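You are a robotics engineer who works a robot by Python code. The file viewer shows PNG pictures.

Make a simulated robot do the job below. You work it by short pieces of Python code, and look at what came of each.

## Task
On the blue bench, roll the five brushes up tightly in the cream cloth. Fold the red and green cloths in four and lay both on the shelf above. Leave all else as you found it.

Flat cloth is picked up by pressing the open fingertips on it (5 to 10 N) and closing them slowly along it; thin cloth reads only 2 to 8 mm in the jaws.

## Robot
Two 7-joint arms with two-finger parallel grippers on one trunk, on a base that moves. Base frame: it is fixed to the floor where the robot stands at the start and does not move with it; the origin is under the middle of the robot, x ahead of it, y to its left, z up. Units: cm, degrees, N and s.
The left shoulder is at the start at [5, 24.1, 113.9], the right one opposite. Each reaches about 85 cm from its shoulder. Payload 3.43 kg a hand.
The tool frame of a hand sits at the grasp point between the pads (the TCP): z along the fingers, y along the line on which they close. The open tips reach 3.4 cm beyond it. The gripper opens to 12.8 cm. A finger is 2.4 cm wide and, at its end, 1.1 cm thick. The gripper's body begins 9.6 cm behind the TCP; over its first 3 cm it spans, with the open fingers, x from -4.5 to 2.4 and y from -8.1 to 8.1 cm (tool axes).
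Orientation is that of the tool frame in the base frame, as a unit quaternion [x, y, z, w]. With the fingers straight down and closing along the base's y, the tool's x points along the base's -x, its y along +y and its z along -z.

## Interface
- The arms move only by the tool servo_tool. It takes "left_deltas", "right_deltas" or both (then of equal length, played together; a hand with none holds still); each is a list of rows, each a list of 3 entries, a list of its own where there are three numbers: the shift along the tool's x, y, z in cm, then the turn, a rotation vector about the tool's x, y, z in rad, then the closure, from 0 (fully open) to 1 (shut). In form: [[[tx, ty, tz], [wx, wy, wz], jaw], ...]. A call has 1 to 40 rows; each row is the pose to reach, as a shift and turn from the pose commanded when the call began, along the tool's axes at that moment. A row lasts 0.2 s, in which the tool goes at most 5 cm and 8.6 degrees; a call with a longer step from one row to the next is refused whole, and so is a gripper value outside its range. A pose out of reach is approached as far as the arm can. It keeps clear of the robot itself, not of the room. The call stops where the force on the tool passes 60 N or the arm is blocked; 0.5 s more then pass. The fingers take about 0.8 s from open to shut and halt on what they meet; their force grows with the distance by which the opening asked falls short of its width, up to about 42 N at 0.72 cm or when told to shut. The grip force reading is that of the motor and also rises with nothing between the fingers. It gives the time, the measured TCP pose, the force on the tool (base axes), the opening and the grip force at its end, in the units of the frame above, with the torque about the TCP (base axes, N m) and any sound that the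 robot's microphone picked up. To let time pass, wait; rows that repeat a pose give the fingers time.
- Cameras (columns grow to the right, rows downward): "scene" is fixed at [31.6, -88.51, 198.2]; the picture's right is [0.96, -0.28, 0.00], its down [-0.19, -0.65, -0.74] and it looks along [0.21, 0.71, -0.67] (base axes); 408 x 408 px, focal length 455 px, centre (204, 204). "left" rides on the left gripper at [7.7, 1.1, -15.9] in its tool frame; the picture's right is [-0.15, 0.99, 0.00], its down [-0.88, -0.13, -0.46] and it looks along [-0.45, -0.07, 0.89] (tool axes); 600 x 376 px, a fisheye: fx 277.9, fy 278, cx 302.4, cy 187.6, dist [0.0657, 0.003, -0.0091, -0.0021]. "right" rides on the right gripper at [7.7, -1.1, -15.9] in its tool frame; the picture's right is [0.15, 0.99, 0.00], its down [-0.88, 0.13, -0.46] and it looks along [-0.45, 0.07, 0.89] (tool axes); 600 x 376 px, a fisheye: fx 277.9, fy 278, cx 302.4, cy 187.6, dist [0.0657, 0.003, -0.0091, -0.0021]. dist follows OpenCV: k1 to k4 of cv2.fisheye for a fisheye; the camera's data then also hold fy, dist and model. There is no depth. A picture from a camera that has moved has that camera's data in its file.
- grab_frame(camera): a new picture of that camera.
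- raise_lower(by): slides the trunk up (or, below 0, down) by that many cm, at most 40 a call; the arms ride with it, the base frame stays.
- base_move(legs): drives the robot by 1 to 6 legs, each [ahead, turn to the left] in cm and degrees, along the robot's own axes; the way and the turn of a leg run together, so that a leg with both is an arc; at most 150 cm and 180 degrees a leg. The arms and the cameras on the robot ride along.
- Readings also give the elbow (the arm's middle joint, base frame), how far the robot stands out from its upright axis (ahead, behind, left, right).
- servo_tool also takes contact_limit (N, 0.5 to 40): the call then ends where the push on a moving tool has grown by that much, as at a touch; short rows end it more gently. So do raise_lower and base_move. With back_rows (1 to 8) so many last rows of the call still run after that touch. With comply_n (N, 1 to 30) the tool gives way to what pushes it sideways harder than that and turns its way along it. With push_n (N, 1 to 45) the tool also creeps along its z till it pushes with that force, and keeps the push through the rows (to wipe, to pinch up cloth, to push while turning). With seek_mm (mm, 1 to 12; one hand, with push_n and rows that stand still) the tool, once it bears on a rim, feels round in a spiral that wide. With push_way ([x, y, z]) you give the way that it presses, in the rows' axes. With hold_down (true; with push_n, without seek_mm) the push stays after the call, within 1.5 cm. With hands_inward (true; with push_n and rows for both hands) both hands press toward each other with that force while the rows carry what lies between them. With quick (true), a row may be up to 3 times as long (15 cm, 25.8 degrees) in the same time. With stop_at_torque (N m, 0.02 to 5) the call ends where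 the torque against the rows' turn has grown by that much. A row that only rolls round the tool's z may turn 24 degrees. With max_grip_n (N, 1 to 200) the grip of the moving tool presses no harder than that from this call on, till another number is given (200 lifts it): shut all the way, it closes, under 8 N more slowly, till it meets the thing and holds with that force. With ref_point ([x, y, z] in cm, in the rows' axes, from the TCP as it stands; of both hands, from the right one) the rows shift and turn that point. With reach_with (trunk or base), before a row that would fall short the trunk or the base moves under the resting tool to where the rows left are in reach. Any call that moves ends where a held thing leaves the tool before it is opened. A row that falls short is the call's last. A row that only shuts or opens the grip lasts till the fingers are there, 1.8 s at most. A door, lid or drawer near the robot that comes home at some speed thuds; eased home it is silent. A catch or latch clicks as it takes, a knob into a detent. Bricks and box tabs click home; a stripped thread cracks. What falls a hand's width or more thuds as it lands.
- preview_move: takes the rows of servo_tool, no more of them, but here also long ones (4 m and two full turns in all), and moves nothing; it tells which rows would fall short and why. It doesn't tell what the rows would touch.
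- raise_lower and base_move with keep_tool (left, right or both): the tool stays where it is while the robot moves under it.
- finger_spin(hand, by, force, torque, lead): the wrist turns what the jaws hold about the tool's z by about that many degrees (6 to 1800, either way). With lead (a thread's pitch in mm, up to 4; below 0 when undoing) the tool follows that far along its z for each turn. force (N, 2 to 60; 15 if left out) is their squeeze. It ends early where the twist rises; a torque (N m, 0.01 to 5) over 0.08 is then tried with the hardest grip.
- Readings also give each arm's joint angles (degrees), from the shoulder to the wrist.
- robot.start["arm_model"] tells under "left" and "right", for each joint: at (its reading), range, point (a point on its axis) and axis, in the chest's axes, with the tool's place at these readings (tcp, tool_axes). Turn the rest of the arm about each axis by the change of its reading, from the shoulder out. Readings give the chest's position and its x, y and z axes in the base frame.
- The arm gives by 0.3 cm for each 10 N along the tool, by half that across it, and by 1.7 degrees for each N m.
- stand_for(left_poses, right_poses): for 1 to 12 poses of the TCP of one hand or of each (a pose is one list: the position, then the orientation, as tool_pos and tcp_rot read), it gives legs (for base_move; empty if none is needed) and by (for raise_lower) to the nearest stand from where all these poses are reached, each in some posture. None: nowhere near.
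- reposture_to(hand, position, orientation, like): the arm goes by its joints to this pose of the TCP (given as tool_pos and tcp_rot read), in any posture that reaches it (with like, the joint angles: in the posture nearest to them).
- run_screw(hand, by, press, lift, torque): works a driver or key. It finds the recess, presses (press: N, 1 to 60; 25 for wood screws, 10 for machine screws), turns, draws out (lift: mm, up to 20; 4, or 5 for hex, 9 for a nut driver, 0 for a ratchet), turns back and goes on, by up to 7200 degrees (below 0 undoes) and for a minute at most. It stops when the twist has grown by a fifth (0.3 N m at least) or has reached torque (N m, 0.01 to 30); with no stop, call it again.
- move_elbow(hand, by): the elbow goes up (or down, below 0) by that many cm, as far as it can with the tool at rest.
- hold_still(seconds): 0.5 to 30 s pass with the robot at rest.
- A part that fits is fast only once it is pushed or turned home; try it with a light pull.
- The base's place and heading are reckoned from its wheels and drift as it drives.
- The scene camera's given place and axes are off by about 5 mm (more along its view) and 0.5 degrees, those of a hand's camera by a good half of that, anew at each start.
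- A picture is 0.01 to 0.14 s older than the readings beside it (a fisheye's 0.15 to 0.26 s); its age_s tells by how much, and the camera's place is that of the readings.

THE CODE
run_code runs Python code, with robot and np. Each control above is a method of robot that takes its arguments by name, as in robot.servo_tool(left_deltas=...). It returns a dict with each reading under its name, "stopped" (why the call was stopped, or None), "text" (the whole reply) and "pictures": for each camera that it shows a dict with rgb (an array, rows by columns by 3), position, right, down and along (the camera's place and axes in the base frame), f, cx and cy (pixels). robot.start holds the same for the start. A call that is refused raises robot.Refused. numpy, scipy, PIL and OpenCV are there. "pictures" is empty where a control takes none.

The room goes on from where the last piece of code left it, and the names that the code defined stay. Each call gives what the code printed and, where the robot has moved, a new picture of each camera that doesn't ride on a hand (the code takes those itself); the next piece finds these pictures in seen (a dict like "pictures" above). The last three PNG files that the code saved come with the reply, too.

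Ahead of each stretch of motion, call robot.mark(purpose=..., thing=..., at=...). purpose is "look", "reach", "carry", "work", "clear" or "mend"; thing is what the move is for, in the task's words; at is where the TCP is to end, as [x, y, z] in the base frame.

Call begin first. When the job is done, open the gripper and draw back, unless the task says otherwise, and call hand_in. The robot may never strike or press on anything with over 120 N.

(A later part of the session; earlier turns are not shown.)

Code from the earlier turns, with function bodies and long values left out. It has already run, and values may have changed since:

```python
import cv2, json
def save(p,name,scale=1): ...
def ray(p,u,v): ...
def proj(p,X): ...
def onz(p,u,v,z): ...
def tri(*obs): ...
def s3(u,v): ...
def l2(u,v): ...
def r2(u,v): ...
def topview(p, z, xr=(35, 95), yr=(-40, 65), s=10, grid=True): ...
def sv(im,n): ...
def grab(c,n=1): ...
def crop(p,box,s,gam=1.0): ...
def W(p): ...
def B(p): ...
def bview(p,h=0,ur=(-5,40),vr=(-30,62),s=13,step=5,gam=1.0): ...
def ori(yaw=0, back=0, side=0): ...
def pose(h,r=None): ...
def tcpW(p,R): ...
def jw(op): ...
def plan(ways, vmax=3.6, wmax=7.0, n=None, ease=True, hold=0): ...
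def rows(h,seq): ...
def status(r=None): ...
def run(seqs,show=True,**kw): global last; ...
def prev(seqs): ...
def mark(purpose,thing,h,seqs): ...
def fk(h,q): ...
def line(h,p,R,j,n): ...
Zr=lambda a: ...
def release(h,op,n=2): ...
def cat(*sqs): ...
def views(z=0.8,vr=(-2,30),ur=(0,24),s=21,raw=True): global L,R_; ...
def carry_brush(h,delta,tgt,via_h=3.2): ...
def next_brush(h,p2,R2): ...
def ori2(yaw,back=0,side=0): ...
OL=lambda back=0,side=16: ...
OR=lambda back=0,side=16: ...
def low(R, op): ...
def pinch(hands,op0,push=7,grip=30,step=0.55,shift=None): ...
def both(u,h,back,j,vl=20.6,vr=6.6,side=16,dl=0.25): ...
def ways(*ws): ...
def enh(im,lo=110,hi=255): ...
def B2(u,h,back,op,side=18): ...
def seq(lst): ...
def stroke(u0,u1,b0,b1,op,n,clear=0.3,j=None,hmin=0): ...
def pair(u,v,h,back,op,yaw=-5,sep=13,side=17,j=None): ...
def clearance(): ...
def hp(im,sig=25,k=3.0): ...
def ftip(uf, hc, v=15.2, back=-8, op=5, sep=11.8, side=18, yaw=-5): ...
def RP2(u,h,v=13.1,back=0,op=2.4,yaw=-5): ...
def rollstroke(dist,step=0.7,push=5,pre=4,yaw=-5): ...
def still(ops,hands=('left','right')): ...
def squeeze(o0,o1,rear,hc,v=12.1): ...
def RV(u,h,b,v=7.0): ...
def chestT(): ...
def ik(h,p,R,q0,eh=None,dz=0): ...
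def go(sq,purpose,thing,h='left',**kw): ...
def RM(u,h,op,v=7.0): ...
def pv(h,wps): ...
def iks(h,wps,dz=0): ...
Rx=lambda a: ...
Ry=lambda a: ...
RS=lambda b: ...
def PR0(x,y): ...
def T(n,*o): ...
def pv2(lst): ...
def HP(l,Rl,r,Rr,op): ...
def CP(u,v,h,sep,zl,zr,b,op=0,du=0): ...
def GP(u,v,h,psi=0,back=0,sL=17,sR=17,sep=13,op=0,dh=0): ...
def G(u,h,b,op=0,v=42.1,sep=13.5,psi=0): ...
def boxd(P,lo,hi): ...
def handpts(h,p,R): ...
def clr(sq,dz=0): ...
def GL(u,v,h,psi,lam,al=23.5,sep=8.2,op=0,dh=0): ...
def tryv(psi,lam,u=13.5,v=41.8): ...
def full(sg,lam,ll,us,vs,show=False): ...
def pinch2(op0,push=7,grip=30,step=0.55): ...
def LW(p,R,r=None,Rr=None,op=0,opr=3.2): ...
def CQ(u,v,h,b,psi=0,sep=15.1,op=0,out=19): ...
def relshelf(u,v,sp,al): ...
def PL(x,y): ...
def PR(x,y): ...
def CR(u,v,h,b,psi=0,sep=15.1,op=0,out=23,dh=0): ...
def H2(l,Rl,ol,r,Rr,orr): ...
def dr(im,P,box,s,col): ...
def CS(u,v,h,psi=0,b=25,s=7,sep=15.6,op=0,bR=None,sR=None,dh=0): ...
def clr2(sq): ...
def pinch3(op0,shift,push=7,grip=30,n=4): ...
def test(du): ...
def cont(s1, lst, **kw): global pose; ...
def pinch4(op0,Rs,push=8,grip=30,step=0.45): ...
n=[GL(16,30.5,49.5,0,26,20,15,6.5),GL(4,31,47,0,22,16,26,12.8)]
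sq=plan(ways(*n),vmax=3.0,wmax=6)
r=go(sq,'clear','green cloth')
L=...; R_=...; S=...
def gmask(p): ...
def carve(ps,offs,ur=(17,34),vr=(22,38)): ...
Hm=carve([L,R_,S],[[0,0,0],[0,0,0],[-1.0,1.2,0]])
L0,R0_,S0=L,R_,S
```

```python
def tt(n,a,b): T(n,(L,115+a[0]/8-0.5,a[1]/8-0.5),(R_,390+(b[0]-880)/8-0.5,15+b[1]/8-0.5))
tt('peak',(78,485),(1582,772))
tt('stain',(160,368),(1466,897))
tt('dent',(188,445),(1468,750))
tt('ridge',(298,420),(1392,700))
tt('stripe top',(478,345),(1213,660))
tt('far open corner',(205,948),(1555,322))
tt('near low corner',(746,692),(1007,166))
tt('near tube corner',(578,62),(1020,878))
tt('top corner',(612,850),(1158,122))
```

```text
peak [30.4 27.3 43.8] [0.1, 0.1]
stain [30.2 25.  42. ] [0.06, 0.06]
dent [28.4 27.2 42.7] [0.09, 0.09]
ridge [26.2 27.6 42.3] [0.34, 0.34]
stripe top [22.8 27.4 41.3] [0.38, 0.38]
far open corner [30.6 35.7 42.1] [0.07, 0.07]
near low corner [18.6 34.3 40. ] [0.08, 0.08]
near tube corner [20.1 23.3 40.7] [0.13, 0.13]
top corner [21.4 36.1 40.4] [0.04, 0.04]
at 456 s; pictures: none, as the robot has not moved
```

```python
Rp=ori(-90,27,-8)
sq=plan({'right':[((16,22,49.5),ori(-90,25,-13),jw(5)),((27,26.5,48.5),Rp,jw(0.4)),((30.0,27.2,45.2),Rp,1.0)]},vmax=3.0)
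s2={'right':[((30.1,27.25,43.8),Rp,1.0),((30.15,27.3,42.5),Rp,1.0),((30.15,27.3,41.7),Rp,1.0),((30.15,27.3,41.1),Rp,1.0)]}
s2={'right':[(np.array(p,float),R,j) for p,R,j in s2['right']]}
allq={'right':sq['right']+s2['right']}; clr(allq); prev(allq)
r=go(sq,'reach','green cloth',h='right')
if r and not r['stopped']:
    mark('work','green cloth','right',s2)
    r=run(s2,contact_limit=6)
    L=grab('left',3); R_=grab('right',3); S=grab('scene',6)
    sv(np.hstack([crop(L,(115,0,225,130),8,1.0),crop(R_,(180,60,400,260),5.2,1.0)[:1040]]),'a.png')
    sv(crop(S,(180,82,265,162),11,0.8),'b.png')
```

```text
right {('body', 'wall'): (np.float64(2.5), 15)}
every row is in reach
rows 12 wall 2.4
t 458.6 stopped None chest [13.55, 37.26, 115.24] []
  left tip [ 4.07 44.03 46.91] z [ 0.37 -0.28 -0.89] F [-0.2, -0.3, 1.1] op 12.56 g 0.1 elb [-17.  78.  62.] q [ 153   34 -102  100  -48   80  -26]
  right tip [30.04 27.18 45.09] z [ 0.44  0.14 -0.89] F [-0.5, 1.4, -0.1] op 3.71 g 0.1 elb [-4.  9. 55.] q [123  13 -92  45 -78  90 -58]
rows 4 wall 4.6
t 460.5 stopped None chest [13.56, 37.26, 115.25] []
  left tip [ 4.08 44.03 46.91] z [ 0.37 -0.28 -0.89] F [-0.2, -0.5, 0.9] op 12.56 g 0.1 elb [-17.  78.  62.] q [ 153   34 -102  100  -48   80  -26]
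  right tip [30.12 27.32 41.18] z [ 0.45  0.14 -0.88] F [-1.0, 1.2, -0.7] op 0.0 g 24.2 elb [-4.  7. 53.] q [121  18 -93  56 -80  85 -52]
at 461 s; pictures: scene, b.png
```

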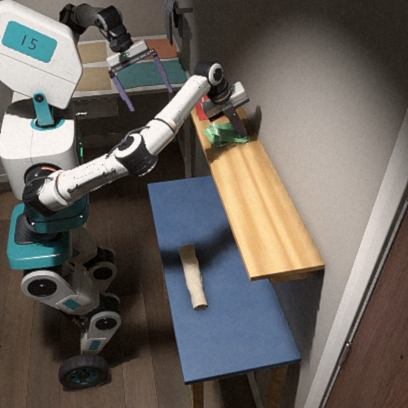

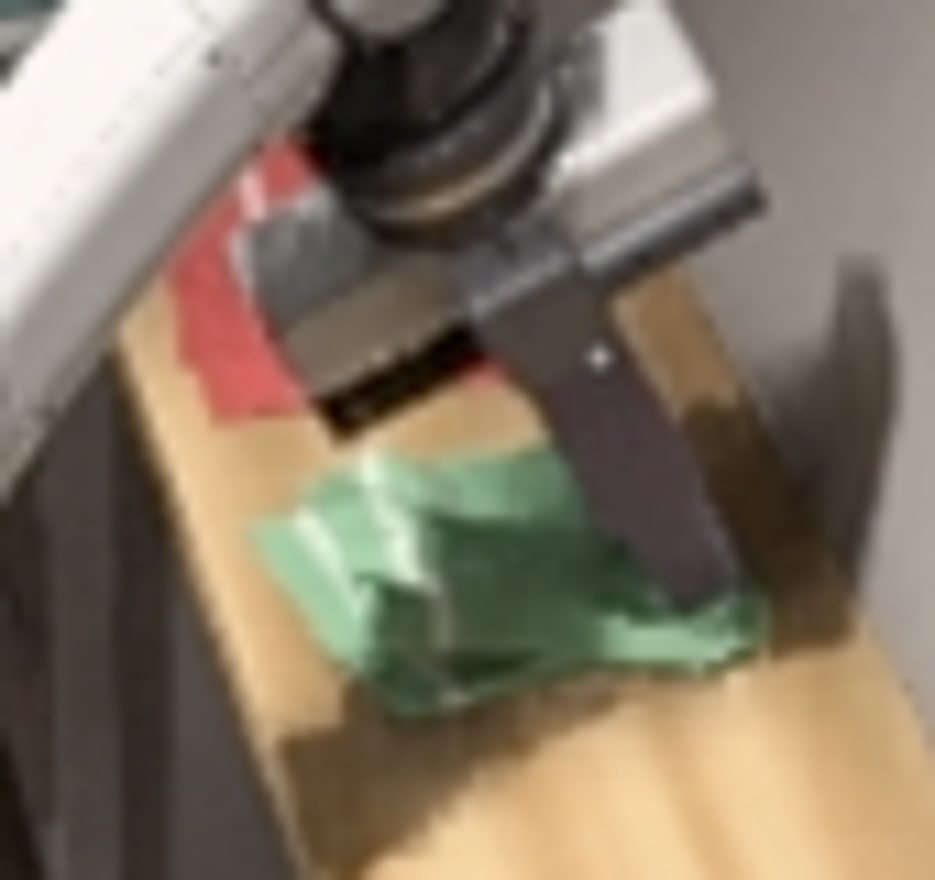

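```python
sq=plan({'right':[((30.0,27.3,43.5),Rp,1.0),((29.2,27.1,46.5),Rp,1.0),((24,25.5,49.3),ori(-90,26,-10),jw(2)),((14,21.5,49.3),ori(-90,24,-14),jw(8)),((4,18,47),ori(-90,22,-16),0.0)]},vmax=2.8)
clr(sq)
r=go(sq,'clear','green cloth',h='right')
if r:
    R_=grab('right',4); L=grab('left',4); S=grab('scene',10)
    sv(np.vstack([np.hstack([crop(a,(115,0,225,130),6.5,1.0),crop(b,(390,15,500,145),6.5,1.0)]) for a,b in ((L0,R0_),(L,R_))]),'a.png')
    sv(np.hstack([crop(S0,(180,82,265,162),10,0.8),crop(S,(180,82,265,162),10,0.8)]),'b.png')
```

```text
right {('body', 'wall'): (np.float64(2.6), 0)}
rows 14 wall 4.0
t 463.7 stopped None chest [13.55, 37.27, 115.14] []
  left tip [ 4.07 44.03 46.92] z [ 0.37 -0.28 -0.89] F [0.2, 0.2, -0.2] op 12.56 g 0.0 elb [-18.  78.  62.] q [ 153   33 -103  100  -48   80  -26]
  right tip [ 4.03 17.93 46.94] z [ 0.36  0.28 -0.89] F [-0.4, 1.0, -0.6] op 12.6 g 0.1 elb [-17. -10.  52.] q [138  55 -82 103 -58 100 -34]
at 464 s; pictures: scene, a.png, b.png
```

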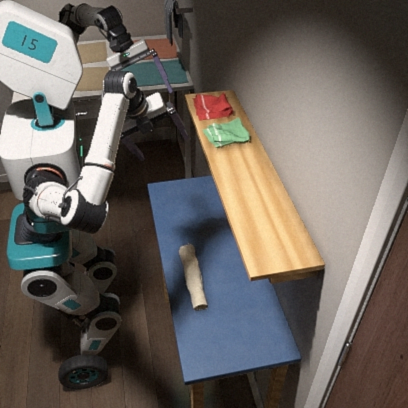

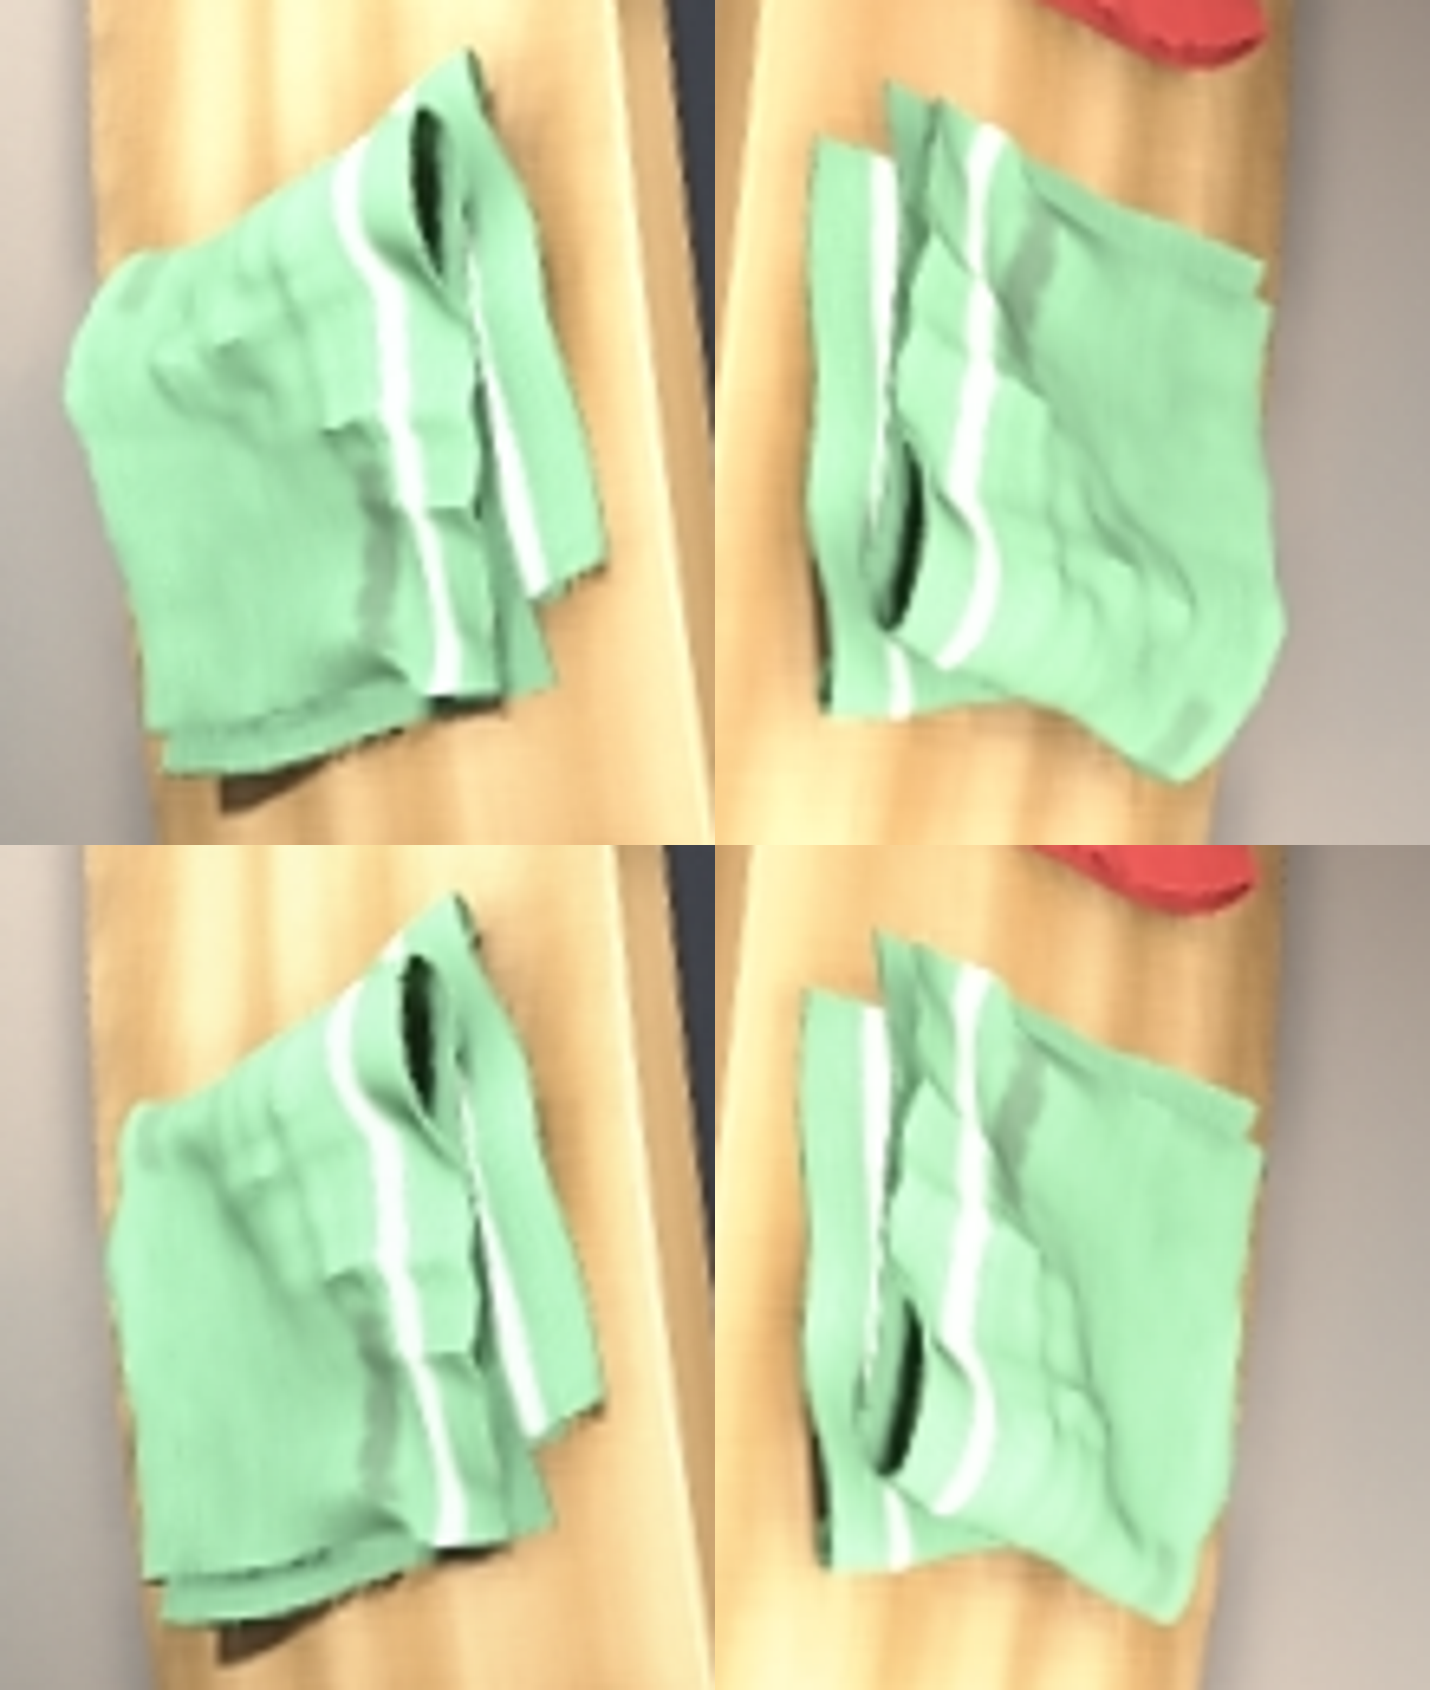

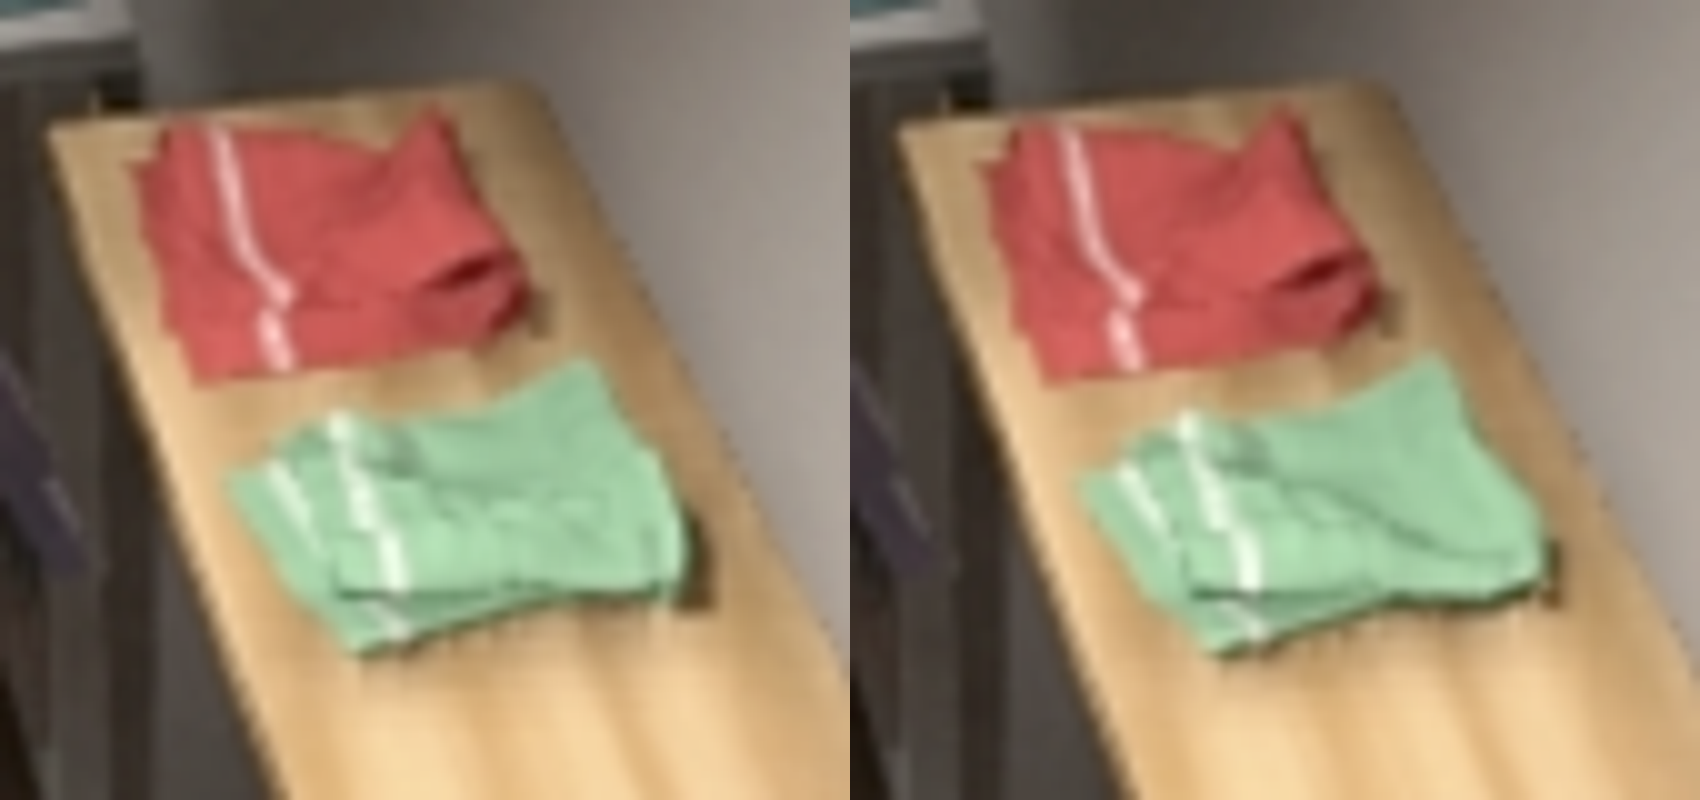

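```python
st=robot.start['pictures']['scene']
sv(np.hstack([crop(st,(0,0,408,408),2.2,0.85),crop(S,(0,0,408,408),2.2,0.85)]),'b.png')
sv(bview(R_,1.5,vr=(-14,30),ur=(-1,20),s=26,step=2),'c.png')
def t2(n,a,b): T(n,(L,115+a[0]/6.5-0.5,(a[1]-845)/6.5-0.5),(R_,390+(b[0]-715)/6.5-0.5,15+(b[1]-845)/6.5-0.5))
t2('corner',(107,1260),(1227,1495)); t2('near corner',(603,1402),(805,988))
```

```text
corner [31.9 27.1 41.7] [0.02, 0.02]
near corner [18.5 34.2 39.9] [0.03, 0.03]
at 464 s; pictures: b.png, c.png
```

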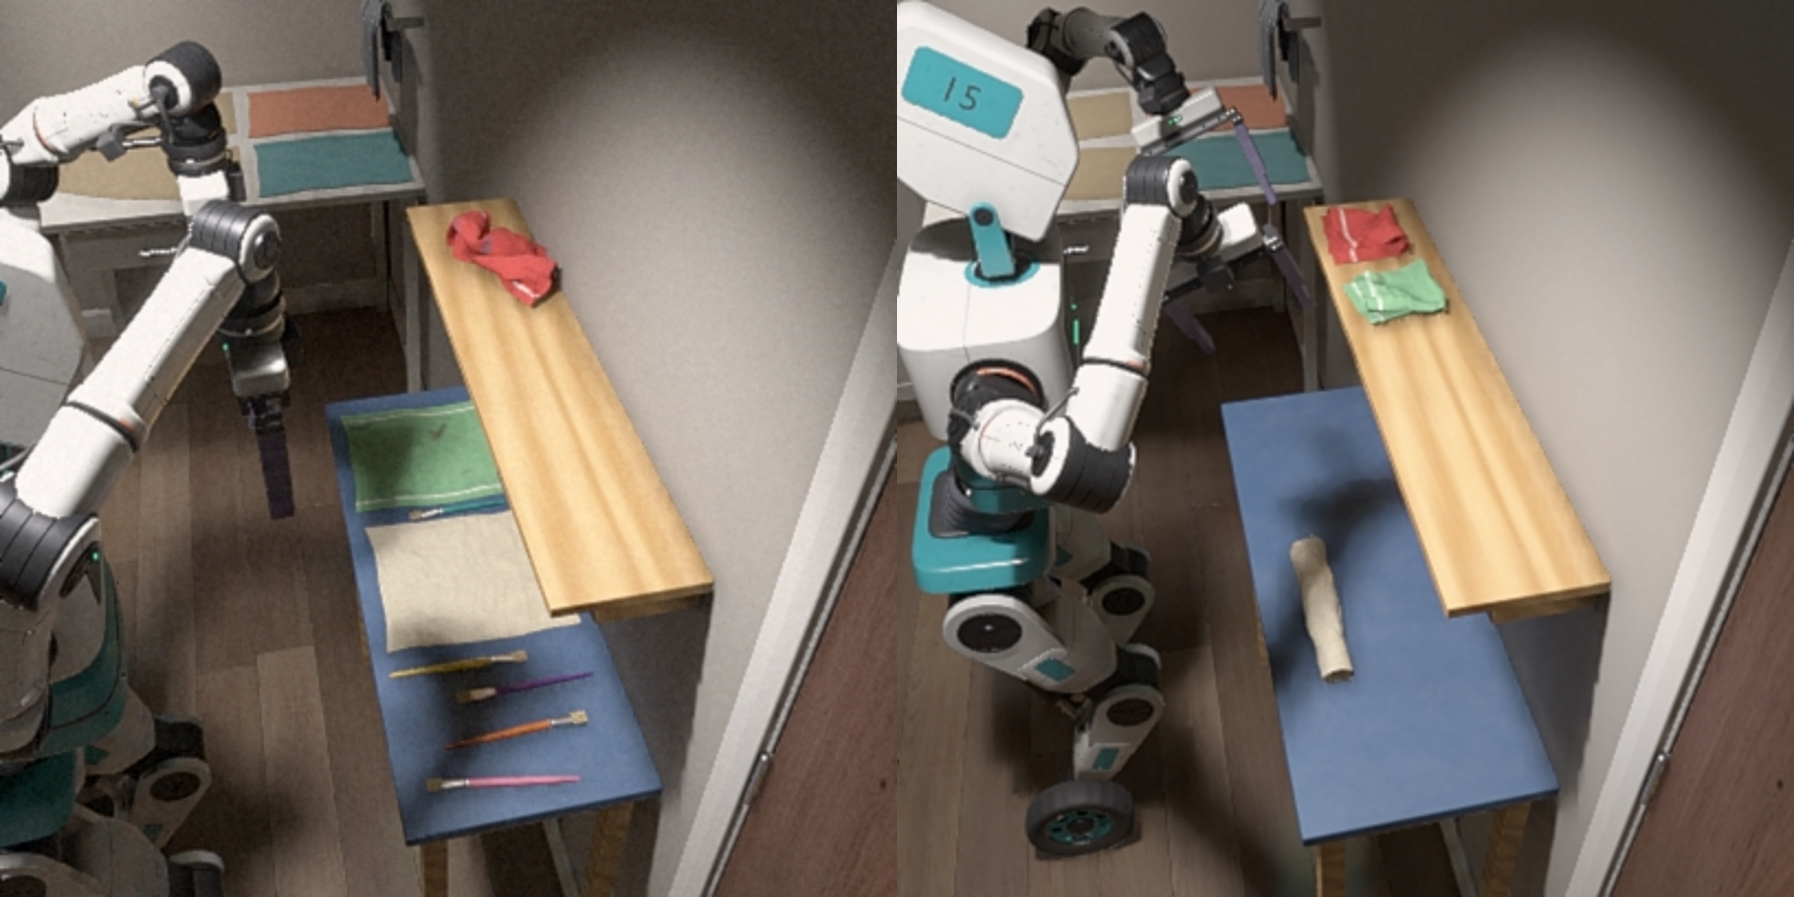

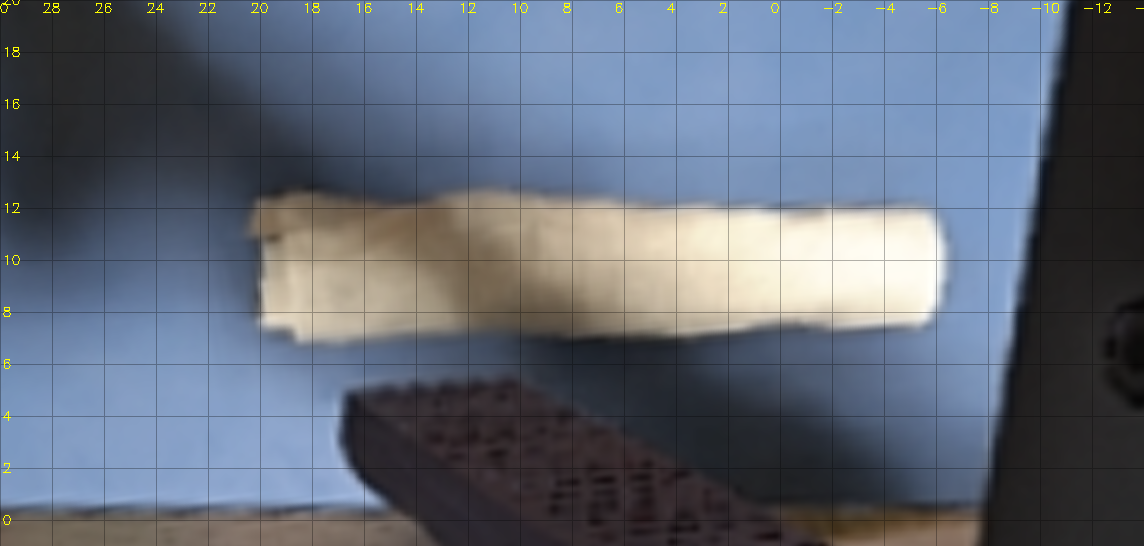

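Request:
hand_in()

```text
Handed in.
```

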